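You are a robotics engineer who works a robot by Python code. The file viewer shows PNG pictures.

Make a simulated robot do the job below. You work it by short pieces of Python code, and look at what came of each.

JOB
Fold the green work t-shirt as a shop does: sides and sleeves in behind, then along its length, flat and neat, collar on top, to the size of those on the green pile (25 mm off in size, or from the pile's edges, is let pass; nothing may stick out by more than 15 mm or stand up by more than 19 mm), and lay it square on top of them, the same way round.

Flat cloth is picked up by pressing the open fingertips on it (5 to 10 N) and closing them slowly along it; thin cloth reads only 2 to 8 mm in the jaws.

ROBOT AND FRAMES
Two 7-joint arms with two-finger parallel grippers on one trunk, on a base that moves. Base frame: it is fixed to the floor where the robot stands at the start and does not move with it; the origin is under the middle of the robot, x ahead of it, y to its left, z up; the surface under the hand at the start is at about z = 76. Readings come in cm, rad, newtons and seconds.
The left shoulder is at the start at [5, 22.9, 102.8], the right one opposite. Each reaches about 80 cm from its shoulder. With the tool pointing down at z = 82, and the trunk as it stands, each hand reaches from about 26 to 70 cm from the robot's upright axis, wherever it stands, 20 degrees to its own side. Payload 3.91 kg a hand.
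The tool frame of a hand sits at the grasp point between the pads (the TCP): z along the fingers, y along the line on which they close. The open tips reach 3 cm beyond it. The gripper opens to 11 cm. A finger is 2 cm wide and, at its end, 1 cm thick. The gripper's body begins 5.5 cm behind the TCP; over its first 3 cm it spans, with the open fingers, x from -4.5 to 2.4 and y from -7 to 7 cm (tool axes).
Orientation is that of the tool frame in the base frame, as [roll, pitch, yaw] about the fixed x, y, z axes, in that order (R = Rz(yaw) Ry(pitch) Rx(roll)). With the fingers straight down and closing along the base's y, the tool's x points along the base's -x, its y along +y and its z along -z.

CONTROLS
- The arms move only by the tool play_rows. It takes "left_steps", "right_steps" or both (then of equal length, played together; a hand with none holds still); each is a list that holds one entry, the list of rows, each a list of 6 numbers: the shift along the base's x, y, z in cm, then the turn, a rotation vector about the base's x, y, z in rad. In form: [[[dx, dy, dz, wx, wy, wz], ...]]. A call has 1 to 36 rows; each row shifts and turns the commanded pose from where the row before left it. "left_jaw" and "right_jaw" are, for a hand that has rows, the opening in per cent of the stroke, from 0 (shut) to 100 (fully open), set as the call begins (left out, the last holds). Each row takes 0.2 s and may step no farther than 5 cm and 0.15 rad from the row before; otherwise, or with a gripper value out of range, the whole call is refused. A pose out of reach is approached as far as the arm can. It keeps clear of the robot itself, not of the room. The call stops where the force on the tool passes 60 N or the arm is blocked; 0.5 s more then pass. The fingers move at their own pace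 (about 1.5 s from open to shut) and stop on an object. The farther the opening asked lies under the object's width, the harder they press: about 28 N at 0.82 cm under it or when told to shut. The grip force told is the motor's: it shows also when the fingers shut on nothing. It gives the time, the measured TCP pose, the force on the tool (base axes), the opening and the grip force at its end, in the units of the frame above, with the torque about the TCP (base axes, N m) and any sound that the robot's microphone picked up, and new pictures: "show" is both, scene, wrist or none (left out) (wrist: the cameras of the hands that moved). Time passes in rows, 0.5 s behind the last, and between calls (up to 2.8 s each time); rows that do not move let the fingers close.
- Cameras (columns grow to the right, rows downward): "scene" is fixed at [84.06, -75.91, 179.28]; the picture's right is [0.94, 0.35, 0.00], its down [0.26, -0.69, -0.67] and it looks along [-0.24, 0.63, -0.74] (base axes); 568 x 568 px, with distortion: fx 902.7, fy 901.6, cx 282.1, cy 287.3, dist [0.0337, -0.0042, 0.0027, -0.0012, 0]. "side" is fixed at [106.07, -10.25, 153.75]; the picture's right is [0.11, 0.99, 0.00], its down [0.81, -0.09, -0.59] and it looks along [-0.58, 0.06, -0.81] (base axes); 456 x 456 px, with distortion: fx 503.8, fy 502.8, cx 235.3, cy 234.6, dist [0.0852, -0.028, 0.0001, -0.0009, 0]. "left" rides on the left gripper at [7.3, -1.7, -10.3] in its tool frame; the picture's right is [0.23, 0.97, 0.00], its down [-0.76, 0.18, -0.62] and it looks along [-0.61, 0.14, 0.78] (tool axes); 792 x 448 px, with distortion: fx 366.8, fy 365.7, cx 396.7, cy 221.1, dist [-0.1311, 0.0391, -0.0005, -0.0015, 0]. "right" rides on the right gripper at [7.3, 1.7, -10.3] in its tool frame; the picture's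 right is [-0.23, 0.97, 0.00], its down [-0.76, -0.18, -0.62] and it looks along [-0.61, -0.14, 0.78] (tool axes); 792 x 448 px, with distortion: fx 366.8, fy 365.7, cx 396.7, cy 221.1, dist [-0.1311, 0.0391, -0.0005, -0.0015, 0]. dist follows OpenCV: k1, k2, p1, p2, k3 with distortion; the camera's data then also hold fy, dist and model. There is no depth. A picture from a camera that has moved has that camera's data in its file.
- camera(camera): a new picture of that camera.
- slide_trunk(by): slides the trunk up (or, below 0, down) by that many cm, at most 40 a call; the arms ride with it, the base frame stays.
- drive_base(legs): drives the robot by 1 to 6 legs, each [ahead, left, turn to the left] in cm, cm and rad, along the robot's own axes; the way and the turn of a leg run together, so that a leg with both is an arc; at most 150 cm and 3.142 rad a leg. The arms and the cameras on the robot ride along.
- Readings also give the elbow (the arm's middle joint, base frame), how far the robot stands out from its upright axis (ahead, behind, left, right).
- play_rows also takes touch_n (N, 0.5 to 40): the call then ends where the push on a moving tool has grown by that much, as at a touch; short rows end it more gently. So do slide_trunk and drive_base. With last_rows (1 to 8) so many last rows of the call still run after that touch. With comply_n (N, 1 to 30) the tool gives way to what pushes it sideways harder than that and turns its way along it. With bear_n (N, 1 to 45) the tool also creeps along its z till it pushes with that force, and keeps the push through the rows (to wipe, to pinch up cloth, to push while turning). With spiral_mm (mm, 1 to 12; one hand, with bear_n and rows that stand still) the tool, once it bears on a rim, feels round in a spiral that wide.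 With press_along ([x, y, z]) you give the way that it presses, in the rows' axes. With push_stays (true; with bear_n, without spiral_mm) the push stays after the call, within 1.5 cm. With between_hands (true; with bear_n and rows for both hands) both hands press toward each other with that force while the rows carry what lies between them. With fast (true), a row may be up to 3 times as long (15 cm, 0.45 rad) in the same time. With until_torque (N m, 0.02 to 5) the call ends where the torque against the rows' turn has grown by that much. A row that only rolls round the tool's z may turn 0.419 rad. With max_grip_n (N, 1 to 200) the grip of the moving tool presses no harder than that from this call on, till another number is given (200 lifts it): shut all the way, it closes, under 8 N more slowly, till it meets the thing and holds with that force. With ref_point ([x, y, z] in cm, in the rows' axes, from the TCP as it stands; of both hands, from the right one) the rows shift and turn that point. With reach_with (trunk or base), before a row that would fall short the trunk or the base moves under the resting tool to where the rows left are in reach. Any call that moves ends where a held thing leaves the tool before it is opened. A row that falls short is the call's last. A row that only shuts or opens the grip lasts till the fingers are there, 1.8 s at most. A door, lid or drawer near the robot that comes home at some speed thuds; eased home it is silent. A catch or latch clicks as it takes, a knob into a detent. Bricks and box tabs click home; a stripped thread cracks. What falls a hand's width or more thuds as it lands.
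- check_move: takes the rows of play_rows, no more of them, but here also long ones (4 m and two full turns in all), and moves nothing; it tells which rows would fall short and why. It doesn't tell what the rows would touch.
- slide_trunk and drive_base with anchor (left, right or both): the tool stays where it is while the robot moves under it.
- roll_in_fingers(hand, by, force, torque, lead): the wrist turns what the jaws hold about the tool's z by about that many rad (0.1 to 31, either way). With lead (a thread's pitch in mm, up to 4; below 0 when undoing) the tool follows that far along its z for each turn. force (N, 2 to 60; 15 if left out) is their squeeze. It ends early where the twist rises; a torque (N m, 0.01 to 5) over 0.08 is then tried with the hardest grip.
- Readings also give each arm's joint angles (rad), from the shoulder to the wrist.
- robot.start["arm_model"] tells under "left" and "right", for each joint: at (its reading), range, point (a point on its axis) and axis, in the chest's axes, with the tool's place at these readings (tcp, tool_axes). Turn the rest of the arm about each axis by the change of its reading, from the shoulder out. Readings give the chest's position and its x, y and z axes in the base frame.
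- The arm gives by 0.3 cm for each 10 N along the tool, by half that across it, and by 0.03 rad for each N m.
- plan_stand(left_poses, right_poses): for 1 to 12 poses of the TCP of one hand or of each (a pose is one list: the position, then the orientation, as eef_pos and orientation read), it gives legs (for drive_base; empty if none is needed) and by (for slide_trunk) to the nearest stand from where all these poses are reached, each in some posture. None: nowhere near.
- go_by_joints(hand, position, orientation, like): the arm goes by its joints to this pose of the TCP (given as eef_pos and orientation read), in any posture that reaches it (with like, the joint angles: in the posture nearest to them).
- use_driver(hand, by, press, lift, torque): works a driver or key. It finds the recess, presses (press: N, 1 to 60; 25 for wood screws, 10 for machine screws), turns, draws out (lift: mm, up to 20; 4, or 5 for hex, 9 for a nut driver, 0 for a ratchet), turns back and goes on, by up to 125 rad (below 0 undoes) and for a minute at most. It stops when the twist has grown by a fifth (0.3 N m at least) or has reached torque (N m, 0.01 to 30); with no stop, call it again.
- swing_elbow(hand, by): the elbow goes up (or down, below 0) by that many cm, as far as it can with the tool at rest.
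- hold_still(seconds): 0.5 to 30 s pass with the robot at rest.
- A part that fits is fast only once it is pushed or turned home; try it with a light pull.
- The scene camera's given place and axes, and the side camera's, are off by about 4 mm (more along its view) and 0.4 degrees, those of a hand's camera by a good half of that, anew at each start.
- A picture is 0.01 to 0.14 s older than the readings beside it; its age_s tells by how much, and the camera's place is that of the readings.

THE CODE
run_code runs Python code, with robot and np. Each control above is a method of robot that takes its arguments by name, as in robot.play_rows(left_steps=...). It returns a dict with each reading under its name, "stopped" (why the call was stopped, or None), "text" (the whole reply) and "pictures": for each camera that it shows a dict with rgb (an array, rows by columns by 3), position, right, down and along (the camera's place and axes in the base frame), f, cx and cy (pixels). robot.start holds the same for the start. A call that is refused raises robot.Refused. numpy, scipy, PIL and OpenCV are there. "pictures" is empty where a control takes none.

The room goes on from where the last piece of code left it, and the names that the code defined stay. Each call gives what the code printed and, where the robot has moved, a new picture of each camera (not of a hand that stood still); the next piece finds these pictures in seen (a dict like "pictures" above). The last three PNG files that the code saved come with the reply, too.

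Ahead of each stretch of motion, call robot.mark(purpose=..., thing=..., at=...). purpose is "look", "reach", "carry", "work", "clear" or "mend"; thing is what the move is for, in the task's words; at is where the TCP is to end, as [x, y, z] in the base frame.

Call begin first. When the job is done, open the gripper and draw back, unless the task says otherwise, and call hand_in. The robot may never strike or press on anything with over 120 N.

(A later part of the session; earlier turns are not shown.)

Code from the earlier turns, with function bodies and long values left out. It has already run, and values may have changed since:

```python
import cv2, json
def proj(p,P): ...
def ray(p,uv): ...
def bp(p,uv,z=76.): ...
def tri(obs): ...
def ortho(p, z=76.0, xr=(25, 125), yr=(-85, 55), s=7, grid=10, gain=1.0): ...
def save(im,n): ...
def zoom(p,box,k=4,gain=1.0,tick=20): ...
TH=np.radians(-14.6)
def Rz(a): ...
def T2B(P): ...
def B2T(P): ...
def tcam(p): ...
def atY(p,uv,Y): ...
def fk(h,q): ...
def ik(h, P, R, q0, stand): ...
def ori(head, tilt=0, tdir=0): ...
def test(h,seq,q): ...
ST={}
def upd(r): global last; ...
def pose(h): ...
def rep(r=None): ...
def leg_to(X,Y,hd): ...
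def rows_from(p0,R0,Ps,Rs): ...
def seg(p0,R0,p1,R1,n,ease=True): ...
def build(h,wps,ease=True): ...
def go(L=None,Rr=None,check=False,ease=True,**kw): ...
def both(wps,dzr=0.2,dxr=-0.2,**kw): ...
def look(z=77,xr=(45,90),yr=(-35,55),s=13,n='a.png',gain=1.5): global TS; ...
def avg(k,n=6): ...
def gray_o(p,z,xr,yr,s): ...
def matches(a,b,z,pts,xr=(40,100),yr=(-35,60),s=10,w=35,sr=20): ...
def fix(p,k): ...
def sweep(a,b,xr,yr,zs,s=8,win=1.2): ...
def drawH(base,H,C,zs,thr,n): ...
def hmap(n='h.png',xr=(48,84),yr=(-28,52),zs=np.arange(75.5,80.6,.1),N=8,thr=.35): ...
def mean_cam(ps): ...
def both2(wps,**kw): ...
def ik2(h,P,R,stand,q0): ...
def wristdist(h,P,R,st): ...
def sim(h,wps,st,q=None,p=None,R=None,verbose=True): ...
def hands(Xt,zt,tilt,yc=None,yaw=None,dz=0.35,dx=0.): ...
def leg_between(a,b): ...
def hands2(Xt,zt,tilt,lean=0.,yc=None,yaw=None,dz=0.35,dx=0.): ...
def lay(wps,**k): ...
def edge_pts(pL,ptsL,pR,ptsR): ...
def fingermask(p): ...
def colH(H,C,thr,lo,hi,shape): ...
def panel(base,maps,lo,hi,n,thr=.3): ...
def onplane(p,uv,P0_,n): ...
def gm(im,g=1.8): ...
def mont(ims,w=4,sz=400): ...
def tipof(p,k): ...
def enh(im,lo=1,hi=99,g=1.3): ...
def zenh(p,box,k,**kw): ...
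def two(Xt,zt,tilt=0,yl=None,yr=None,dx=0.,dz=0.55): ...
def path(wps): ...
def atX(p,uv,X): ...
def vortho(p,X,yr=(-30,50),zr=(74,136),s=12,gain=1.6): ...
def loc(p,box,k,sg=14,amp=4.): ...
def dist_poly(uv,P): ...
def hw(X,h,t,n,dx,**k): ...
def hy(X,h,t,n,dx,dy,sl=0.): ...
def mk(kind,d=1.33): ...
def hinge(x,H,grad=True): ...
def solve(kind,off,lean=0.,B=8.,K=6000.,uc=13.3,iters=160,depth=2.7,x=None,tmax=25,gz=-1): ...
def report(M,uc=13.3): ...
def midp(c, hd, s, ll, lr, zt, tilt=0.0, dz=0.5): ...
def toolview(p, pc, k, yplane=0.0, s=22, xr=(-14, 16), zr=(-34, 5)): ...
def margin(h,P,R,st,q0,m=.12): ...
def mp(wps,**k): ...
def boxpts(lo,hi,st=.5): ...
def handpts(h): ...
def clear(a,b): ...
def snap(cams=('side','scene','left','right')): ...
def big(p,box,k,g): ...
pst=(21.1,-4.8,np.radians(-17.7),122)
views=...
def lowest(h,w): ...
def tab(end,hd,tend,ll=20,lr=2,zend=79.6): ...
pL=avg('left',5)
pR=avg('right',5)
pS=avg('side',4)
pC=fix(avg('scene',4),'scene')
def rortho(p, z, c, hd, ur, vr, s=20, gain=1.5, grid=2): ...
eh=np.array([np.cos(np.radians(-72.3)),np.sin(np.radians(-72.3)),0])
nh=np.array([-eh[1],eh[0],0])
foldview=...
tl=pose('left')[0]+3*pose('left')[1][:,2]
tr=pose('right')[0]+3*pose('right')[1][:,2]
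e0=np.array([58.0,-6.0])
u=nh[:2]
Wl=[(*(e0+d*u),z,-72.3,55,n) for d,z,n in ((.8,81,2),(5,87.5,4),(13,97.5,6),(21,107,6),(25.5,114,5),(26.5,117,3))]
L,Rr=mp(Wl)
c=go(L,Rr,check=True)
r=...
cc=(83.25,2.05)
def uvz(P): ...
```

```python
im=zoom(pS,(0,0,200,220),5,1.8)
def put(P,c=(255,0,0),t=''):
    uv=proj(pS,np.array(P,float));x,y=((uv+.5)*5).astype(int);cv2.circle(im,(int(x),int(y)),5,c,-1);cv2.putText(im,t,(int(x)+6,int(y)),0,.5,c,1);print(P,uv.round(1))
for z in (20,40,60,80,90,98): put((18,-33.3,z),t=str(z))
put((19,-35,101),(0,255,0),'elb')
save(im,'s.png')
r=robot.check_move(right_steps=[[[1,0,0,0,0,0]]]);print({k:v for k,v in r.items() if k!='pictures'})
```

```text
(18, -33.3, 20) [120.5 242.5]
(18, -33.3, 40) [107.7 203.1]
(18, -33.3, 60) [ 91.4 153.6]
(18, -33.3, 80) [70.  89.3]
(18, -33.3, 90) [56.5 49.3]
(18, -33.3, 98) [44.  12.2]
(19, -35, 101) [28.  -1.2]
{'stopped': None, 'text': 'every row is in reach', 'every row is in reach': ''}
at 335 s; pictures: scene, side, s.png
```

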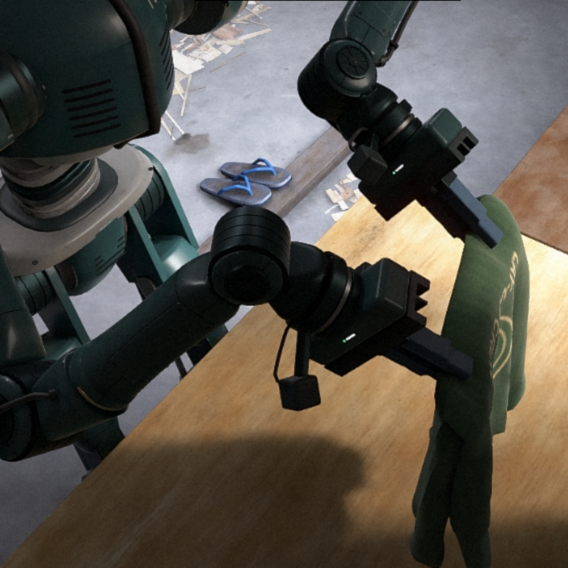

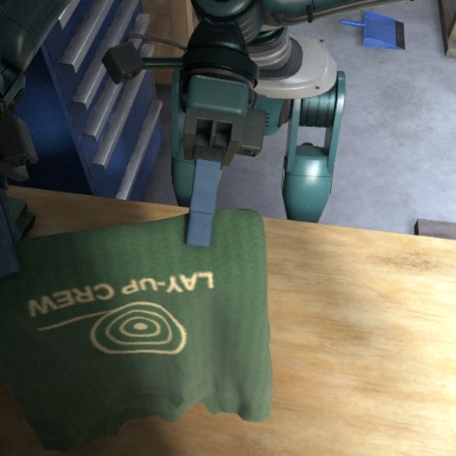

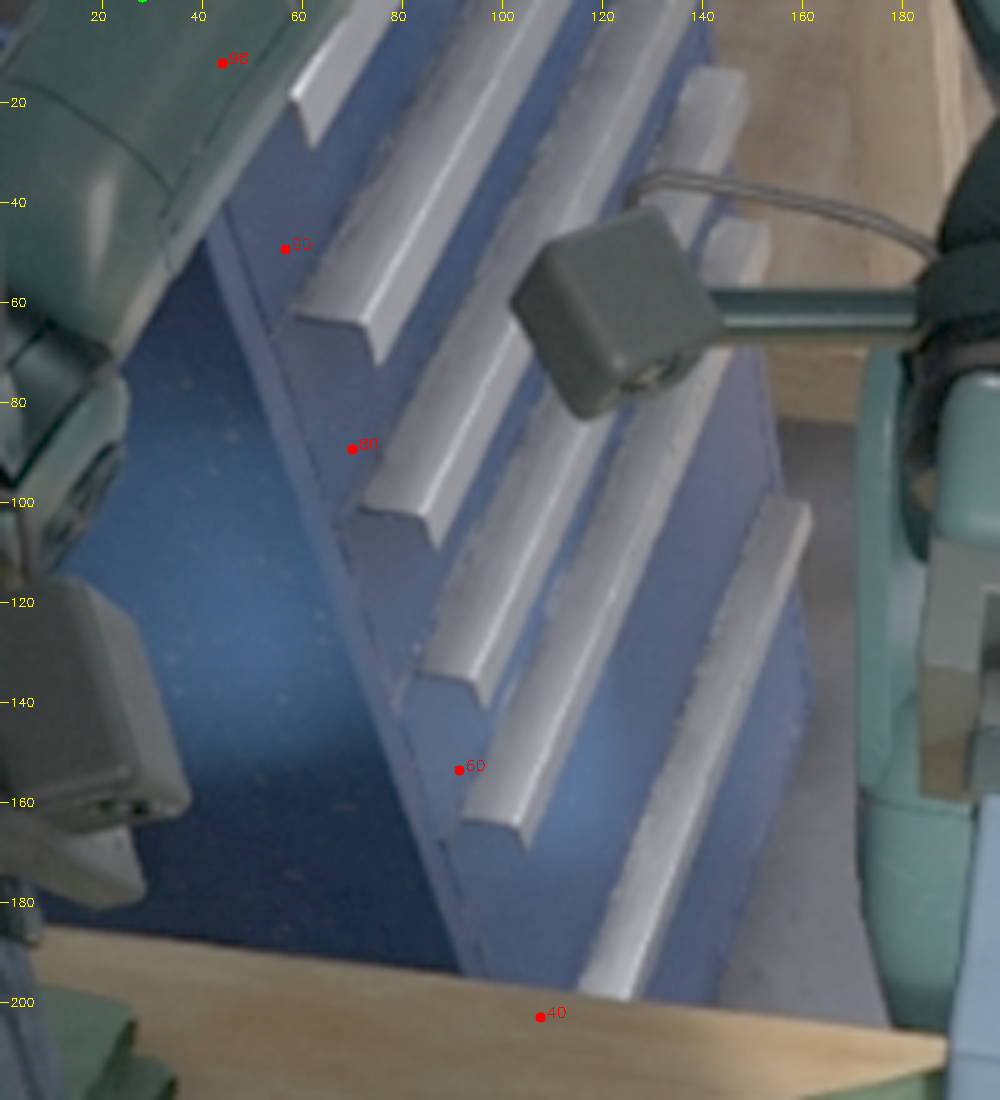

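```python
F1=[(87.6,111.5,74,5),(87.3,108.4,72,2),(84,107.4,68,2),(79,106.2,62,3),(74.5,104.1,56,3),(70,100.4,50,3),(62,92.5,42,6),(56.5,86.6,33,5),(53.6,83.6,27,3),(50.8,81.5,21,3)]
Wp=[(X,-44.3,z,-90,t,n) for X,z,t,n in F1]
L,Rr=mp(Wp)
L0,R0=mp([(86,-44.3,116,-90,65,1)])
np.set_printoptions(precision=2,suppress=True,linewidth=200)
for nm,q0 in (('now',np.array(ST['right_joint angles'])),('high',np.array([1.59,0.79,-1.29,1.68,-1.9,1.02,1.92]))):
    print(nm)
    q,e,el=ik('right',R0[0][0],R0[0][1],q0,pst)
    sim('right',Rr,pst,q,R0[0][0],R0[0][1])
q,e,el=ik('left',L0[0][0],L0[0][1],np.array(ST['left_joint angles']),pst)
_=sim('left',L,pst,q,L0[0][0],L0[0][1])
```

```text
now
right [ 84.74 -52.77 112.37] err 0.0 [ 0.99  0.37 -0.25  1.02 -2.08  0.8   1.02] elb [ 40. -46. 108.]
right [ 84.47 -52.77 109.37] err 0.0 [ 0.96  0.37 -0.26  1.01 -2.07  0.79  1.  ] elb [ 39. -46. 107.]
right [ 81.25 -52.77 108.56] err 0.0 [ 0.87  0.44 -0.26  1.18 -2.12  0.88  1.14] elb [ 37. -47. 105.]
right [ 76.38 -52.77 107.64] err 0.0 [ 0.76  0.54 -0.24  1.39 -2.14  1.02  1.28] elb [ 33. -49. 104.]
right [ 72.04 -52.77 105.81] err 0.0 [ 0.67  0.63 -0.22  1.53 -2.13  1.12  1.37] elb [ 30. -50. 103.]
right [ 67.72 -52.77 102.36] err 0.0 [ 0.53  0.7  -0.19  1.64 -2.11  1.18  1.41] elb [ 26. -51. 102.]
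right [ 60.01 -52.77  94.76] err 0.0 [ 0.22  0.8  -0.09  1.77 -2.07  1.15  1.41] elb [ 19. -51. 101.]
right [ 54.88 -52.77  89.14] err 0.0 [ 0.07  0.85 -0.08  1.79 -2.07  1.17  1.42] elb [ 15. -51. 102.]
right [ 52.25 -52.77  86.3 ] err 0.0 [ 0.02  0.87 -0.1   1.78 -2.08  1.2   1.42] elb [ 14. -51. 102.]
right [ 49.74 -52.77  84.32] err 0.0 [-0.02  0.89 -0.11  1.78 -2.08  1.25  1.44] elb [ 13. -52. 102.]
high
right [ 84.74 -52.77 112.37] err 0.0 [ 1.23  0.66 -1.03  1.02 -1.55  0.45  1.17] elb [ 37. -52. 114.]
right [ 84.47 -52.77 109.37] err 0.0 [ 1.19  0.65 -1.03  1.01 -1.53  0.44  1.14] elb [ 37. -52. 113.]
right [ 81.25 -52.77 108.56] err 0.0 [ 1.18  0.77 -1.09  1.18 -1.64  0.48  1.34] elb [ 34. -54. 114.]
right [ 76.38 -52.77 107.64] err 0.0 [ 1.17  0.92 -1.12  1.39 -1.73  0.56  1.53] elb [ 30. -56. 115.]
right [ 72.04 -52.77 105.81] err 0.0 [ 1.14  1.04 -1.14  1.53 -1.74  0.63  1.61] elb [ 26. -58. 115.]
right [ 67.72 -52.77 102.36] err 0.0 [ 1.09  1.13 -1.17  1.64 -1.74  0.66  1.65] elb [ 23. -58. 116.]
right [ 60.01 -52.77  94.76] err 0.0 [ 0.95  1.29 -1.25  1.77 -1.76  0.59  1.68] elb [ 19. -59. 116.]
right [ 54.88 -52.77  89.14] err 0.0 [ 0.87  1.33 -1.32  1.79 -1.77  0.61  1.67] elb [ 17. -59. 116.]
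right [ 52.25 -52.77  86.3 ] err 0.0 [ 0.85  1.33 -1.35  1.78 -1.77  0.65  1.67] elb [ 17. -59. 116.]
right [ 49.74 -52.77  84.32] err 0.0 [ 0.83  1.33 -1.37  1.78 -1.76  0.72  1.67] elb [ 17. -59. 116.]
left [ 84.83 -35.42 112.29] err 0.0 [ 1.7  -0.26 -2.04  0.83 -2.56  0.98  0.24] elb [ 58.  -3. 125.]
left [ 84.56 -35.42 109.29] err 0.0 [ 1.64 -0.27 -2.06  0.82 -2.57  0.96  0.26] elb [ 58.  -3. 123.]
left [ 81.33 -35.42 108.48] err 0.0 [ 1.67 -0.24 -2.03  0.96 -2.52  1.05  0.28] elb [ 58.  -2. 124.]
left [ 76.45 -35.42 107.55] err 0.0 [ 1.7  -0.21 -1.97  1.13 -2.45  1.16  0.32] elb [ 59.  -2. 125.]
left [ 72.11 -35.42 105.71] err 0.0 [ 1.7  -0.21 -1.94  1.24 -2.38  1.23  0.36] elb [ 59.  -2. 125.]
left [ 67.79 -35.42 102.25] err 0.0 [ 1.65 -0.23 -1.92  1.31 -2.35  1.27  0.42] elb [ 58.  -2. 124.]
left [ 60.07 -35.42  94.64] err 0.0 [ 1.5  -0.3  -1.96  1.36 -2.37  1.3   0.57] elb [ 57.  -4. 119.]
left [ 54.93 -35.42  89.02] err 0.0 [ 1.37 -0.34 -1.99  1.33 -2.35  1.26  0.62] elb [ 56.  -4. 116.]
left [ 52.29 -35.42  86.17] err 0.0 [ 1.3  -0.35 -1.99  1.3  -2.32  1.21  0.62] elb [ 55.  -5. 114.]
left [ 49.77 -35.42  84.19] err 0.0 [ 1.24 -0.35 -1.97  1.29 -2.3   1.17  0.61] elb [ 54.  -4. 112.]
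at 335 s; pictures: none, as the robot has not moved
```

```python
robot.mark(purpose="carry",thing="green work t-shirt (elbow up, clear of the tool chest)",at=T2B([82,-45,118]).tolist())
r=robot.swing_elbow(hand='right',by=15);rep(r);print(r['text'][:400])
```

```text
stopped: None  t 337.3
left T [ 78.29   9.77 118.55] z [ 0.84 -0.02 -0.54] x [ 0.08 -0.98  0.16] F [-0.62 -1.19  1.1 ] w 0.78 gf 21.1 elb [ 55.  39. 134.] q [ 2.    0.27 -1.83  1.74 -2.21  1.28  0.24]
right T [ 83.53  -6.74 118.65] z [ 0.73  0.38 -0.56] x [ 0.41 -0.91 -0.08] F [-0.34 -0.29 -0.7 ] w 0.7 gf 18.0 elb [ 49. -35. 123.] q [ 1.59  0.84 -1.37  1.7  -1.94  0.9   2.17]
base T [21.76  9.54] head 0.0 chest [23.57, 3.54, 121.9] out [65.0, 30.0, 35.0, 51.0]
t: 337.3
left_eef_pos: [78.22, -10.28, 118.55]
left_orientation: [-2.155, -0.161, -1.742]
left_force: [-0.9, -1.0, 1.1]
left_wrist_torque: [0.01, 0.17, 0.11]
left_grip_width: 0.78
left_gripper_force: 21.1
left_joint angles: [1.997, 0.271, -1.833, 1.738, -2.206, 1.283, 0.241]
left_elbow: [62.7, 23.71, 134.0]
right_eef_pos: [79.13, -27.58, 118.65]
right_orientation: [-2.171, 0.085, -1.401]
right_for
at 338 s; pictures: scene, side
```

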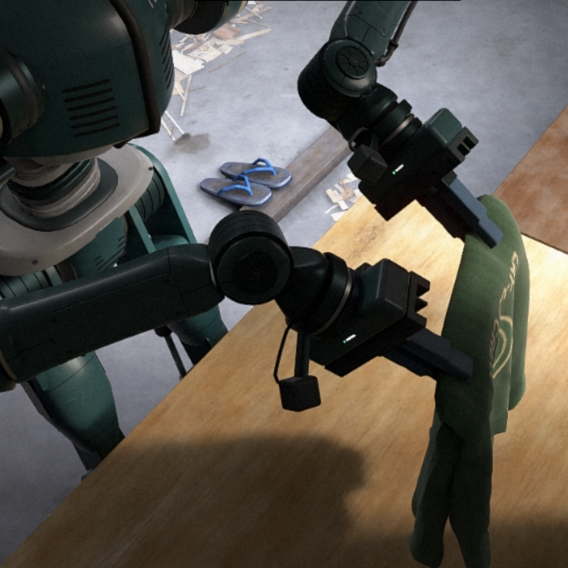

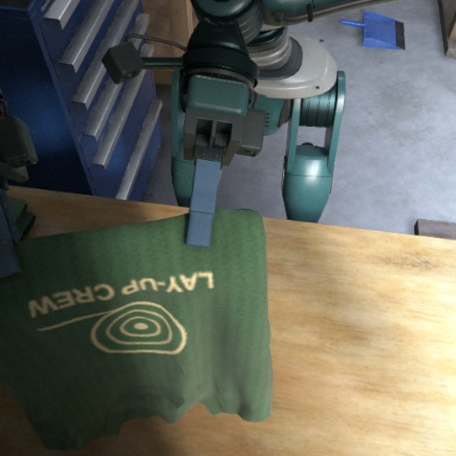

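```python
robot.mark(purpose="carry",thing="green work t-shirt",at=T2B([75,-39,118.6]).tolist())
r=robot.drive_base(legs=[leg_to(21.0,-4.8,-17.7)]);rep(r)
b=ST['robot x, y, heading'];bt=B2T([b[0],b[1],0]);stn=(bt[0],bt[1],b[2]-TH,ST['chest position'][2]);print(stn)
pL=avg('left',5);pR=avg('right',5)
save(np.vstack([gm(pL['rgb'],1.8),gm(pR['rgb'],1.8)]),'h.png')
```

```text
stopped: None  t 340.8
left T [ 74.93 -21.94 118.55] z [ 0.79 -0.27 -0.54] x [-0.22 -0.96  0.16] F [-0.84 -1.15  0.9 ] w 0.76 gf 21.0 elb [ 61.  13. 134.] q [ 2.    0.27 -1.83  1.74 -2.21  1.28  0.24]
right T [ 74.8  -39.29 118.66] z [ 0.81  0.14 -0.56] x [ 0.11 -0.99 -0.08] F [-0.36 -0.2  -0.7 ] w 0.7 gf 17.9 elb [ 34. -56. 123.] q [ 1.59  0.84 -1.37  1.7  -1.94  0.9   2.17]
base T [20.98 -5.26] head -17.7 chest [19.18, -10.26, 121.92] out [65.0, 30.0, 35.0, 51.0]
(np.float64(20.983599994311334), np.float64(-5.260544770148565), np.float64(-0.3091819292088278), 121.92)
at 343 s; pictures: scene, right, left, side, h.png
```

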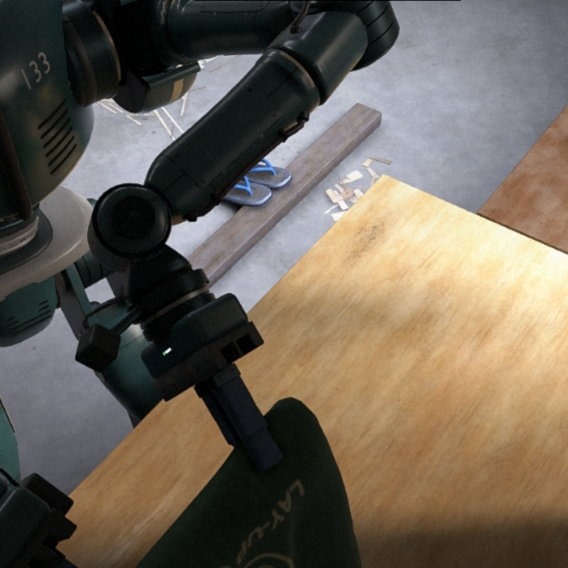

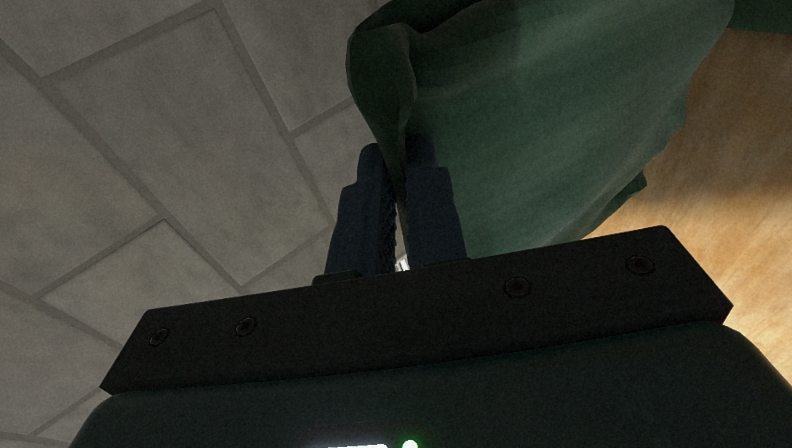

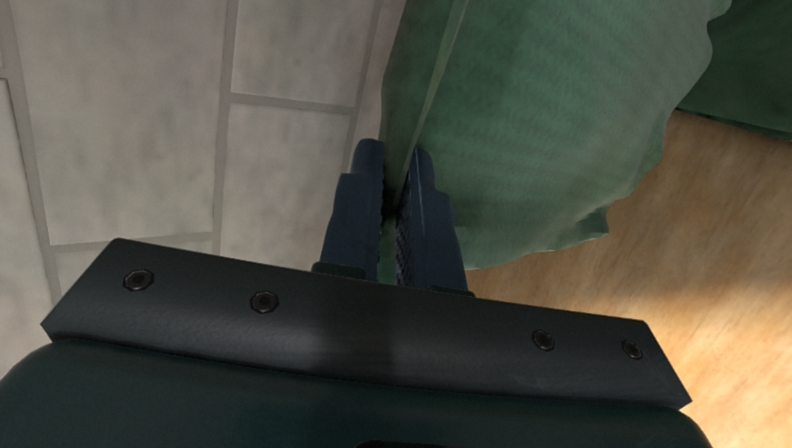

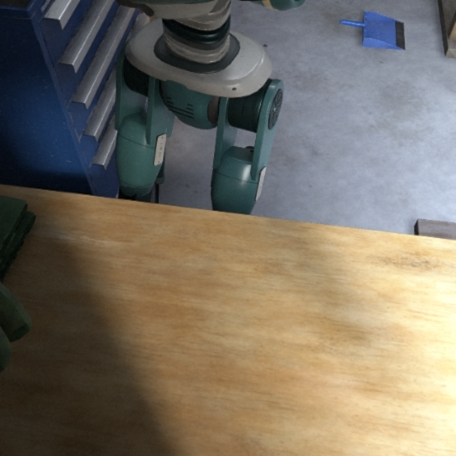

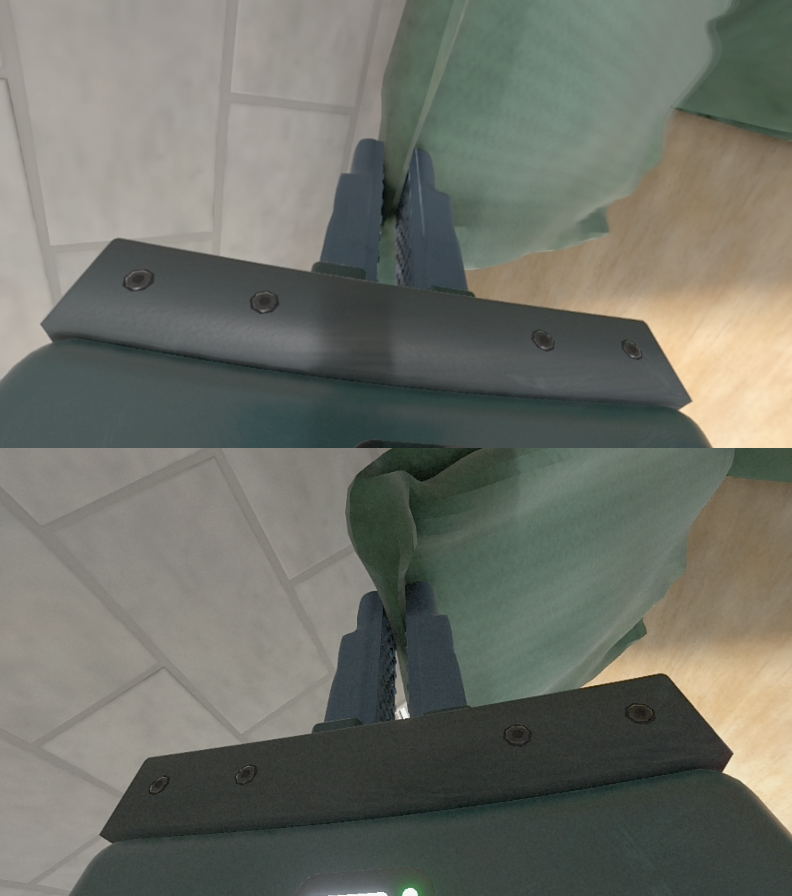

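```python
F2=[(83,-39.5,115.8,64,5,15.9),(87.3,-44.6,113,73,5,15.6),(87.6,-45.2,111.2,74,2,15.5),(87.3,-45.2,108.4,72,3,15.5),(84,-45.2,107.4,68,3,15.5),(79,-45.1,106.2,62,4,15.5),(74.5,-45.0,104.1,56,3,15.6),
    (70,-44.9,100.4,50,4,15.7),(62,-44.7,92.5,42,7,15.9),(56.5,-44.6,86.6,33,6,16.1),(53.6,-44.5,83.6,27,3,16.1),(50.9,-44.5,81.6,21,4,16.1)]
Wp=[(X,Y,z,-90,t,n,dict(s=s)) for X,Y,z,t,n,s in F2]
L,Rr=mp(Wp)
print([round(clear(a,b),1) for a,b in zip(L,Rr)])
Wc=[w[:5]+(max(1,(w[5]*2+2)//3),w[6]) for w in Wp];print(sum(w[5] for w in Wc))
Lc,Rc_=mp(Wc);go(Lc,Rc_,check=True)
c=go(L[:7],Rr[:7],check=True)
if 'every row is in reach' in c['text']:
    robot.mark(purpose="carry",thing="green work t-shirt (onto the green pile)",at=T2B(Rr[-1][0]).tolist())
    r=go(L[:7],Rr[:7])
    pL=avg('left',5);pR=avg('right',5)
    save(np.vstack([zoom(pL,(380,0,792,300),3,2.3),zoom(pR,(380,0,792,260),3,2.5)]),'h.png')
    save(np.vstack([ortho(pL,80,(62,92),(-62,-24),18,5,2.2),ortho(pR,80,(62,92),(-62,-24),18,5,2.4)]),'o.png')
```

```text
[np.float64(6.6), np.float64(6.3), np.float64(6.2), np.float64(6.2), np.float64(6.2), np.float64(6.2), np.float64(6.3), np.float64(6.4), np.float64(6.6), np.float64(6.8), np.float64(6.8), np.float64(6.8)]
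36
every row is in reach
every row is in reach
stopped: None  t 348.1
left T [ 72.15 -36.38 105.74] z [ 0.8  -0.28 -0.54] x [-0.23 -0.96  0.15] F [-0.72 -0.81  1.  ] w 0.76 gf 20.6 elb [ 58.  -2. 124.] q [ 1.67 -0.23 -1.9   1.2  -2.4   1.24  0.32]
right T [ 72.06 -53.2  105.78] z [ 0.82  0.14 -0.55] x [ 0.12 -0.99 -0.07] F [-0.48 -0.54 -0.4 ] w 0.68 gf 17.1 elb [ 27. -58. 118.] q [ 1.29  1.06 -1.35  1.53 -1.68  0.55  1.62]
base T [20.98 -5.29] head -17.7 chest [19.19, -10.25, 121.93] out [66.0, 30.0, 30.0, 55.0]
at 349 s; pictures: scene, right, left, side, h.png, o.png
```

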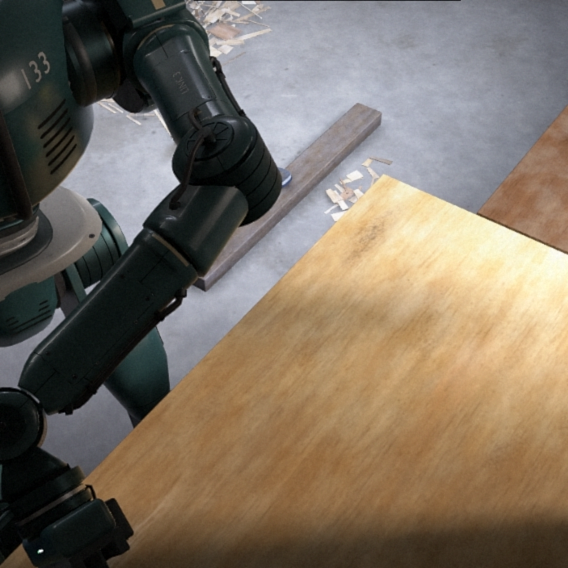

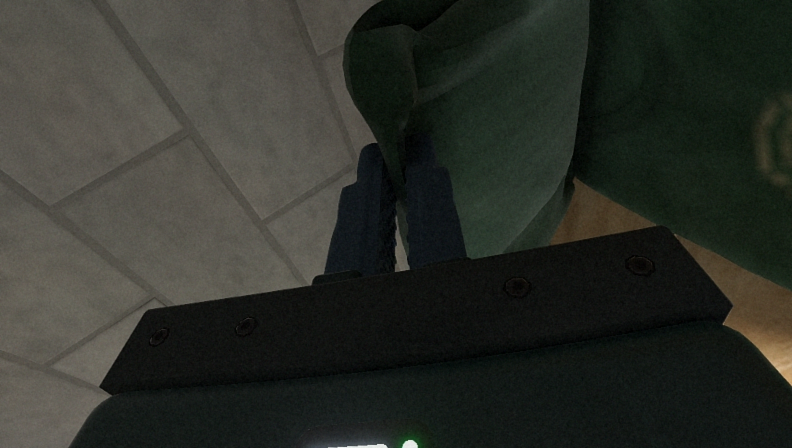

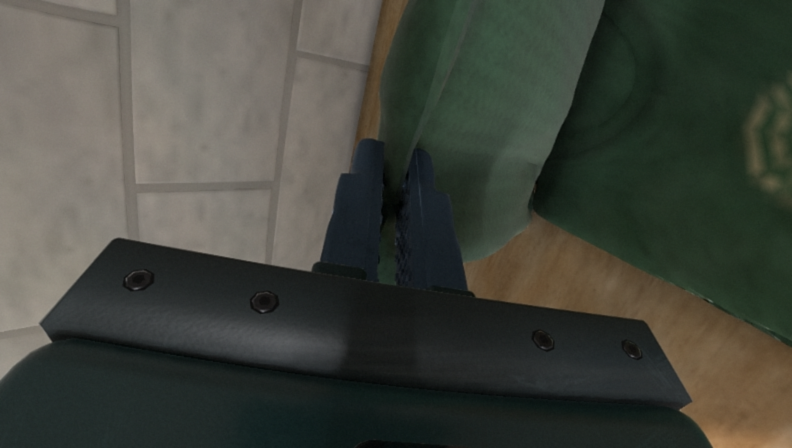

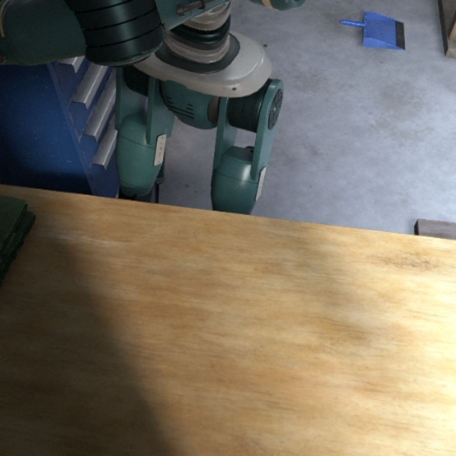

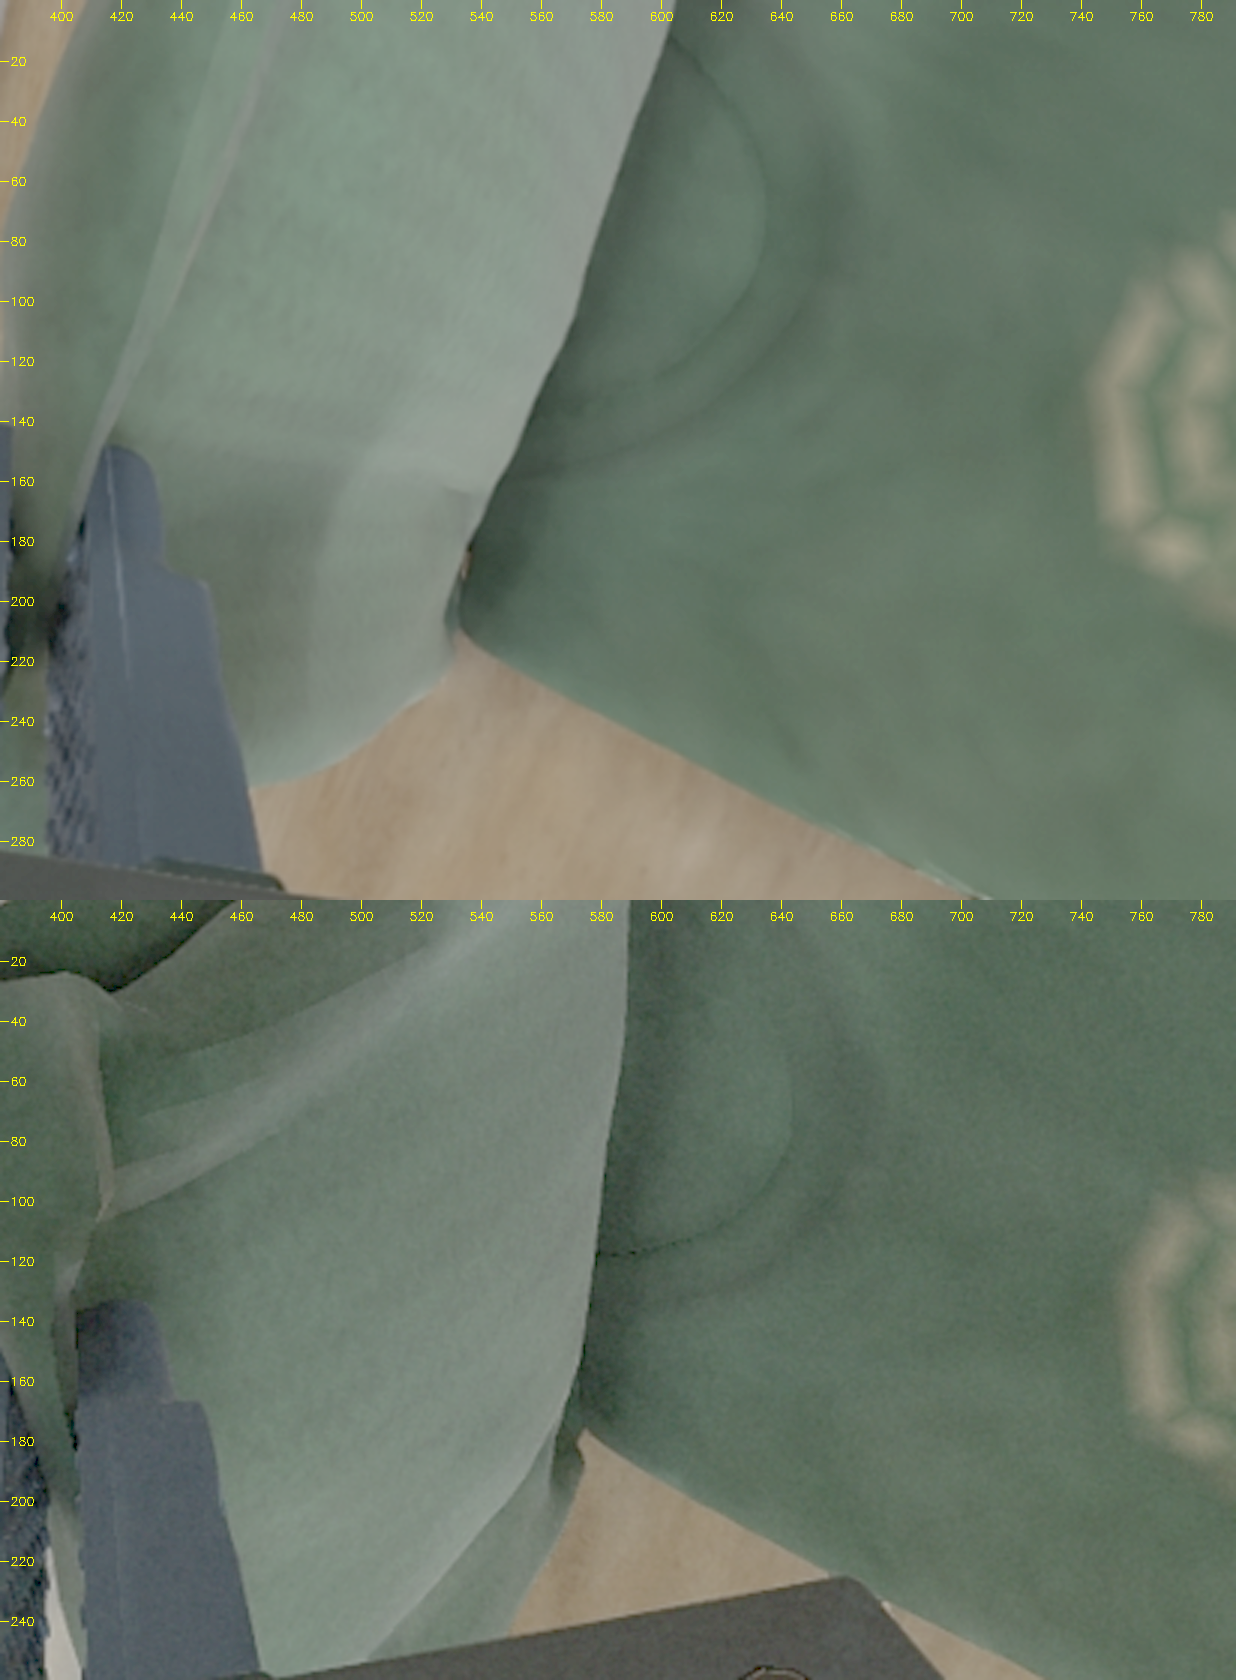

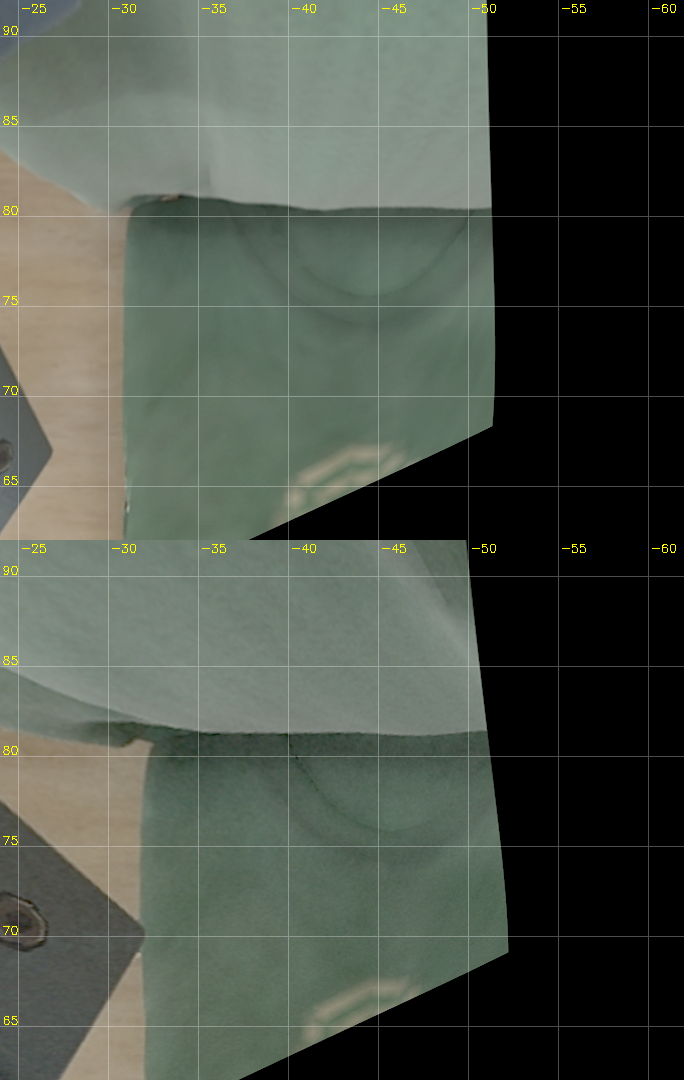

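```python
c=go(L[7:],Rr[7:],check=True)
if 'every row is in reach' in c['text']:
    r=go(L[7:],Rr[7:])
    pL=avg('left',5);pR=avg('right',5)
    save(np.vstack([gm(pL['rgb'],1.9),gm(pR['rgb'],2.1)]),'h.png')
    save(np.hstack([ortho(pL,81,(42,92),(-66,-22),16,5,2.0),ortho(pR,81,(42,92),(-66,-22),16,5,2.2)]),'o.png')
```

```text
every row is in reach
stopped: None  t 354.6
left T [ 49.97 -35.64  84.41] z [ 0.35 -0.28 -0.89] x [-0.09 -0.96  0.26] F [ 1.32 -0.69  4.5 ] w 0.78 gf 21.6 elb [ 54.  -5. 112.] q [ 1.23 -0.35 -1.96  1.29 -2.31  1.19  0.61]
right T [ 50.   -52.97  84.58] z [ 0.36  0.14 -0.92] x [ 0.05 -0.99 -0.13] F [2.45 0.12 4.1 ] w 0.72 gf 18.6 elb [ 17. -59. 117.] q [ 1.03  1.33 -1.6   1.78 -1.73  0.67  1.69]
base T [20.99 -5.29] head -17.7 chest [19.19, -10.19, 121.97] out [46.0, 30.0, 30.0, 58.0]
at 360 s; pictures: scene, right, left, side, h.png, o.png
```

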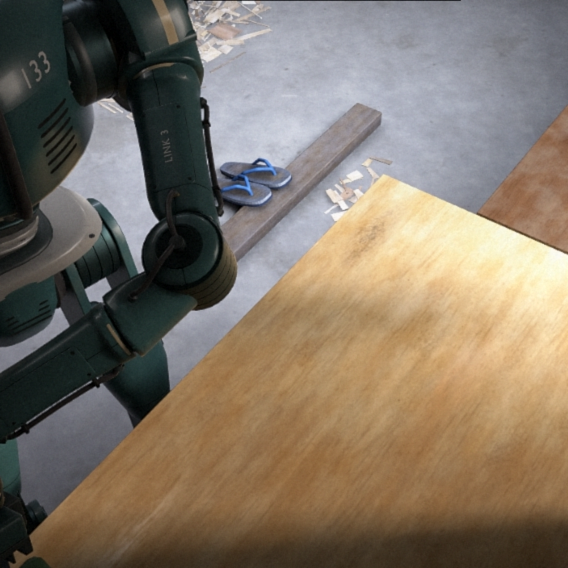

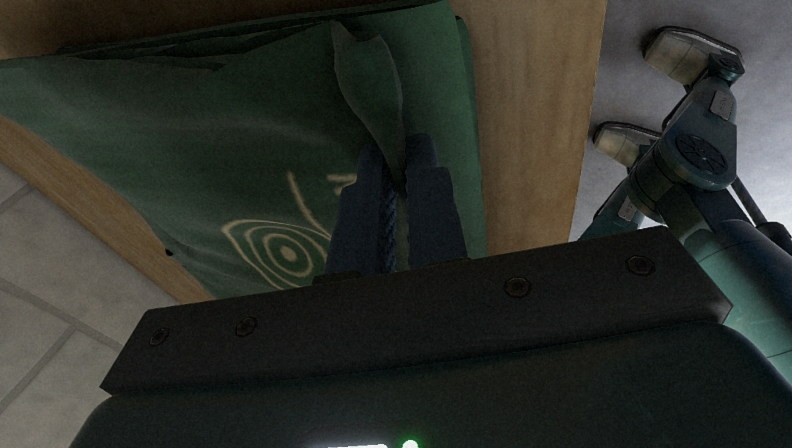

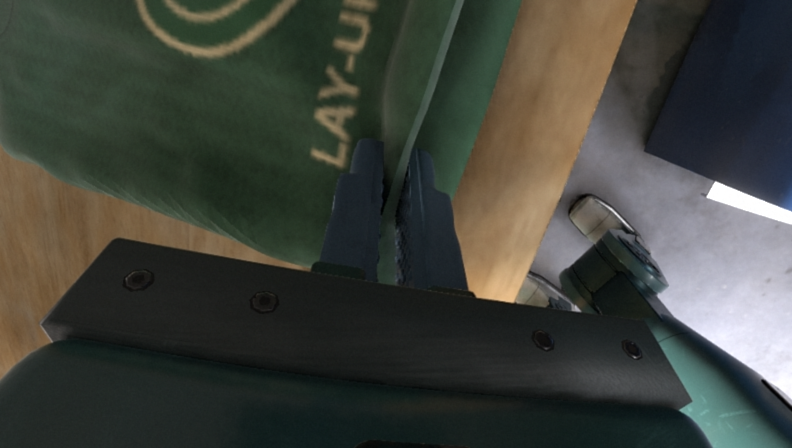

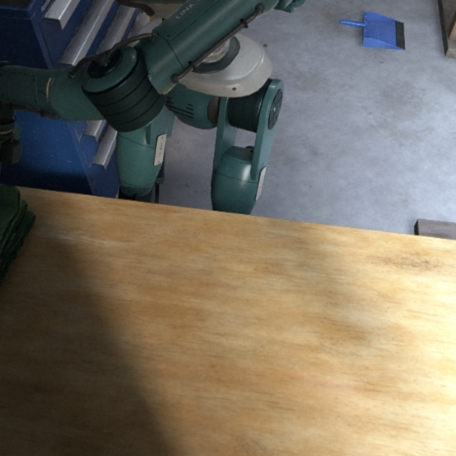

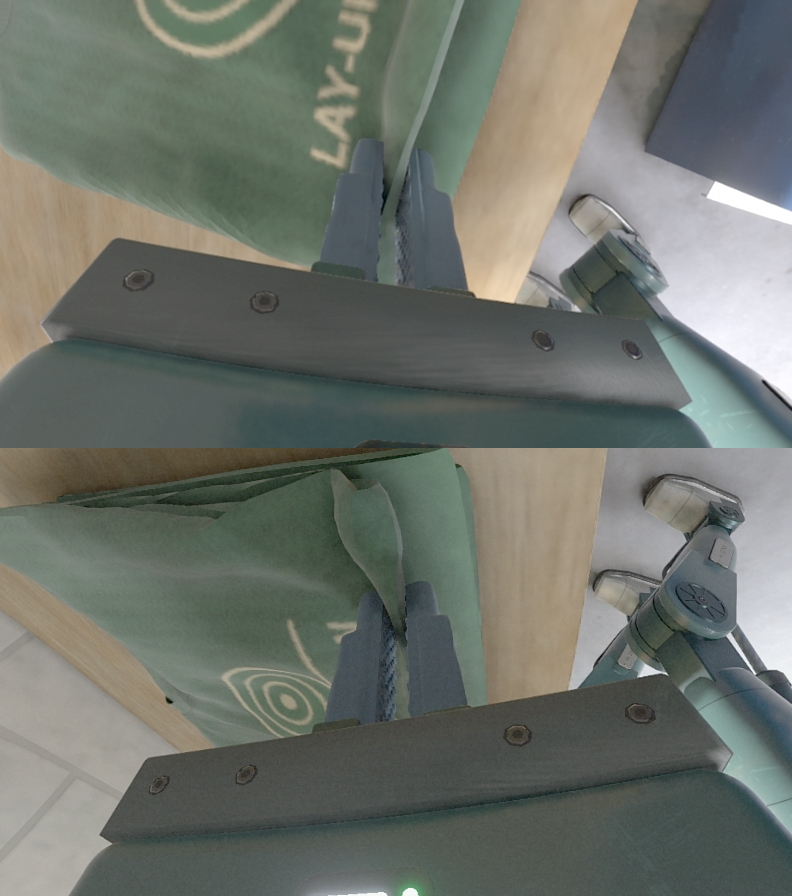

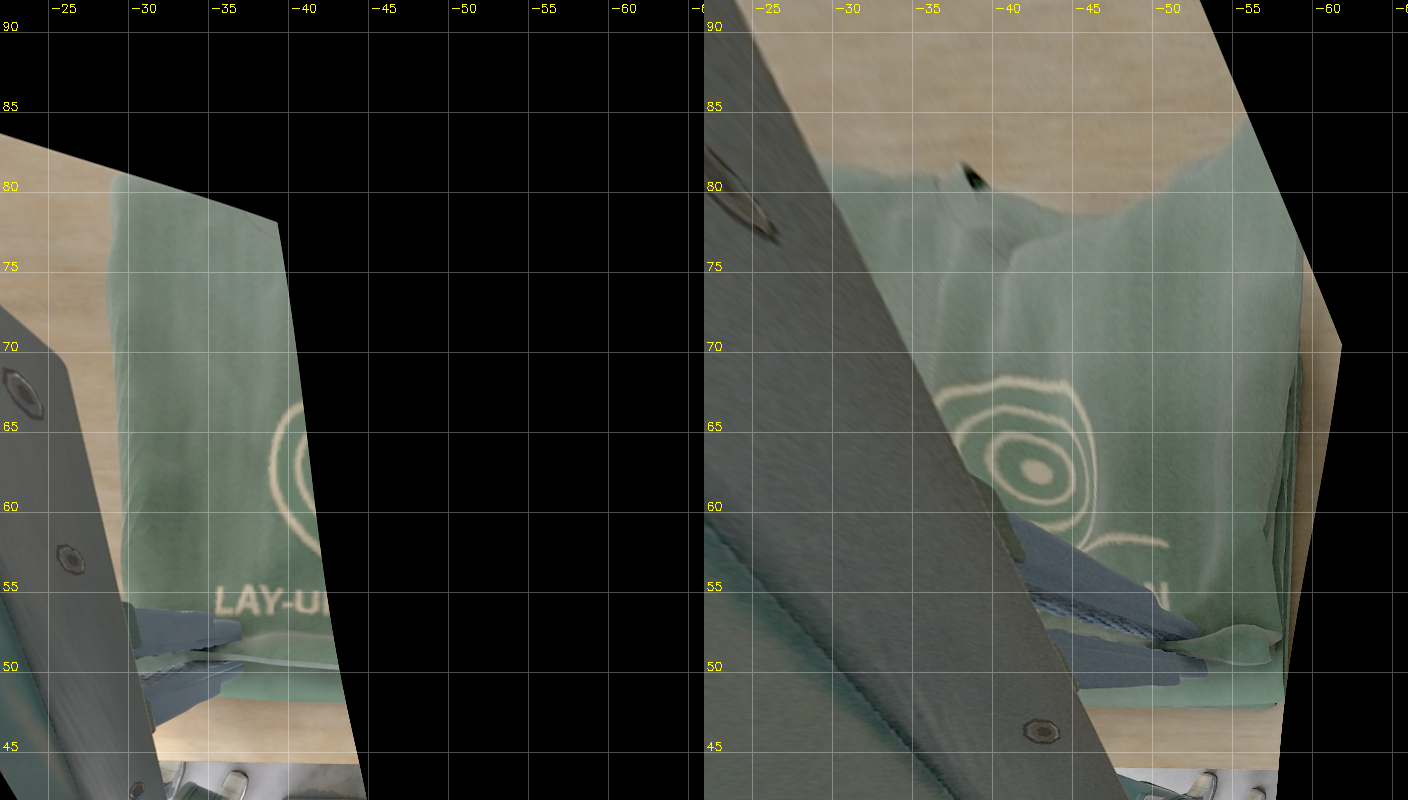

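```python
(pl_,Ql),(pr_,Qr)=pose('left'),pose('right')
dL=[(-.1,.1,.5),(-1.0,.6,1.5),(-2.8,1.6,3.4),(-3.4,3.0,6.5)];dR=[(-.1,0,.5),(-1.0,-.15,1.5),(-2.8,-.4,3.4),(-3.4,-.8,6.5)];ns=(4,3,3,2)
Lw=[(pl_+np.array(d),Ql,n) for d,n in zip(dL,ns)];Rw=[(pr_+np.array(d),Qr,n) for d,n in zip(dR,ns)]
c=go(Lw,Rw,check=True)
if 'every row is in reach' in c['text']:
    robot.mark(purpose="clear",thing="green work t-shirt",at=T2B(Rw[-1][0]).tolist())
    r=go(Lw,Rw,left_jaw=27,right_jaw=27)
    pL=avg('left',5);pR=avg('right',5)
    save(np.vstack([gm(pL['rgb'],1.9),gm(pR['rgb'],2.1)]),'h.png')
    N_L,N_R=pL,pR
```

```text
every row is in reach
stopped: None  t 367.1
left T [ 46.43 -32.58  90.79] z [ 0.35 -0.28 -0.9 ] x [-0.1  -0.96  0.26] F [-1.21 -0.52  1.  ] w 2.98 gf 0.1 elb [ 57.  -3. 115.] q [ 1.34 -0.28 -1.87  1.6  -2.27  1.38  0.73]
right T [ 46.37 -53.78  90.87] z [ 0.35  0.14 -0.93] x [ 0.05 -0.99 -0.14] F [-0.24 -0.27  0.2 ] w 3.02 gf 0.1 elb [ 12. -59. 120.] q [ 1.09  1.53 -1.53  1.95 -1.64  0.8   1.64]
base T [20.98 -5.28] head -17.7 chest [19.16, -10.23, 121.95] out [43.0, 30.0, 30.0, 60.0]
at 367 s; pictures: scene, right, left, side, h.png
```

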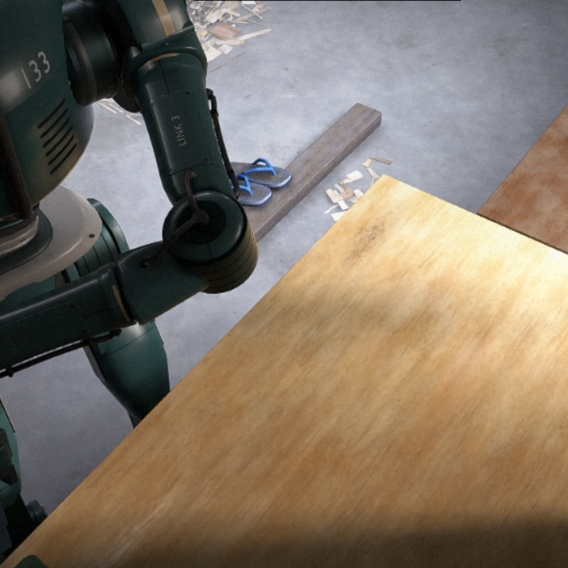

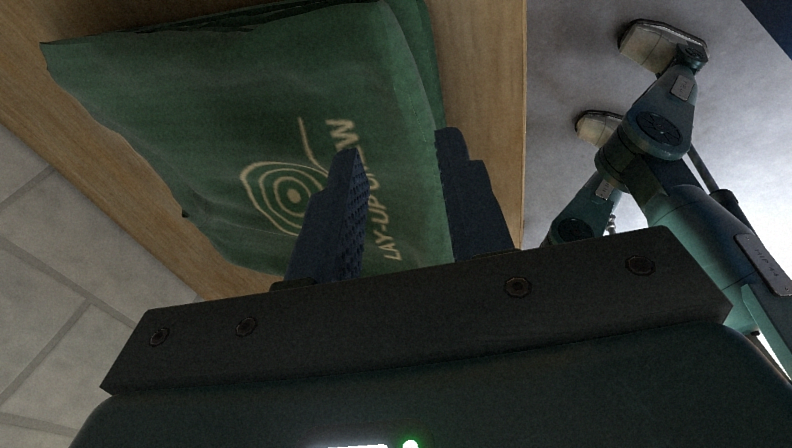

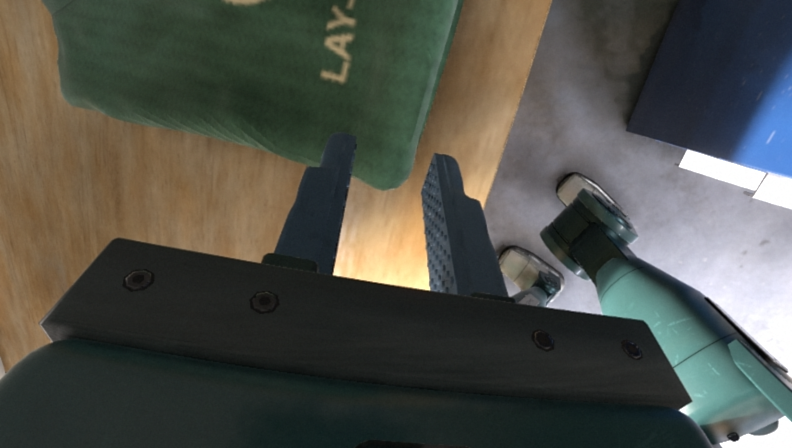

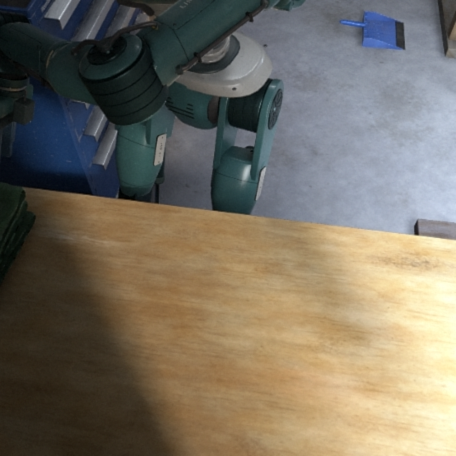

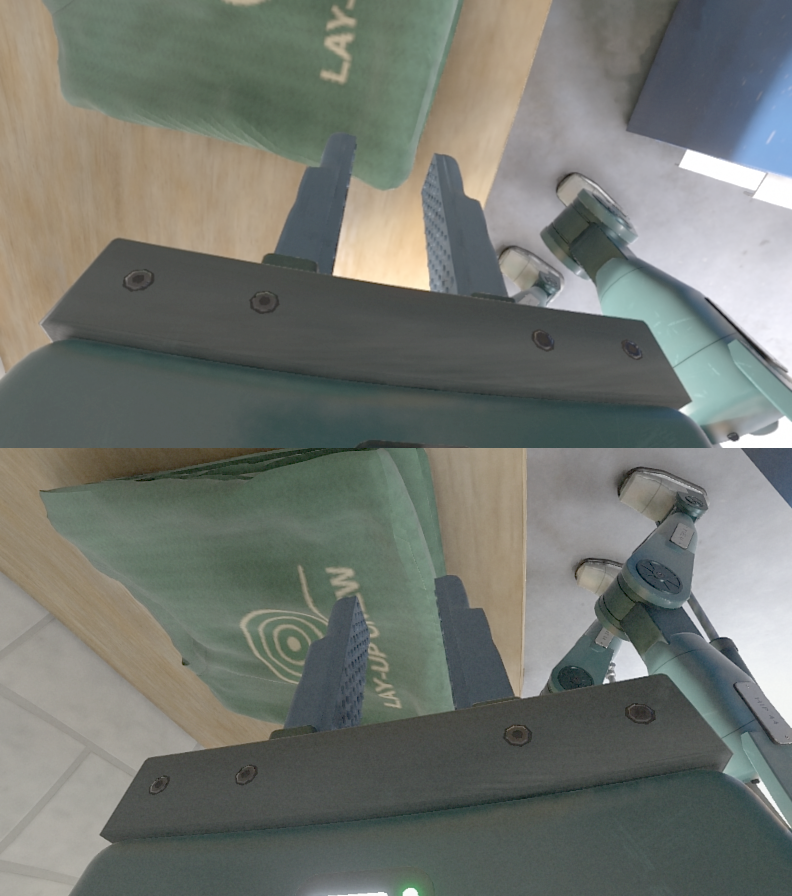

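```python
Lw=[((52,-26,98),ori(-90,30,-65),6),((61,-19.5,105.5),ori(-90,42,-90),8)]
Rw=[((53,-54.5,99),ori(-90,14,35),6),((65,-54,107),ori(-90,8,90),8)]
c=go(Lw,Rw,check=True)
sim('right',Rw,stn);print([round(clear((np.array(a[0]),a[1]),(np.array(b[0]),b[1])),1) for a,b in zip(Lw,Rw)])
if 'every row is in reach' in c['text']:
    robot.mark(purpose="look",thing="green work t-shirt on the green pile (size and flatness)",at=T2B(Rw[-1][0]).tolist())
    r=go(Lw,Rw,left_jaw=100,right_jaw=100)
    A_L=avg('left',10);A_R=avg('right',10)
    save(np.hstack([ortho(A_L,81,(43,89),(-66,-22),18,5,1.9),ortho(A_R,81,(43,89),(-66,-22),18,5,2.1)]),'o.png')
    print(A_L['position'],A_R['position'])
```

```text
every row is in reach
right [ 53.  -54.5  99. ] err 0.0 [ 1.31  1.3  -1.4   1.76 -1.54  1.29  1.7 ] elb [ 19. -60. 120.]
right [ 65. -54. 107.] err 0.0 [ 1.56  0.77 -1.4   1.09 -1.51  1.7   1.6 ] elb [ 35. -55. 122.]
[np.float64(20.7), np.float64(29.5)]
stopped: None  t 370.4
left T [ 60.99 -19.59 105.5 ] z [-0.   -0.67 -0.74] x [ 0.   -0.74  0.67] F [-1.68  0.49  1.2 ] w 11.0 gf 0.0 elb [ 63.  23. 119.] q [ 1.46  0.63 -1.52  2.02 -1.76  0.86  0.16]
right T [ 65.1  -53.94 107.01] z [ 0.01  0.14 -0.99] x [ 0.01 -0.99 -0.14] F [ 0.22 -0.05 -0.2 ] w 11.0 gf 0.0 elb [ 35. -55. 122.] q [ 1.56  0.77 -1.41  1.1  -1.51  1.7   1.59]
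base T [20.98 -5.28] head -17.7 chest [19.17, -10.26, 121.99] out [64.0, 30.0, 45.0, 49.0]
[ 62.75 -18.22 118.  ] [ 63.37 -62.57 116.12]
at 370 s; pictures: scene, right, left, side, o.png
```

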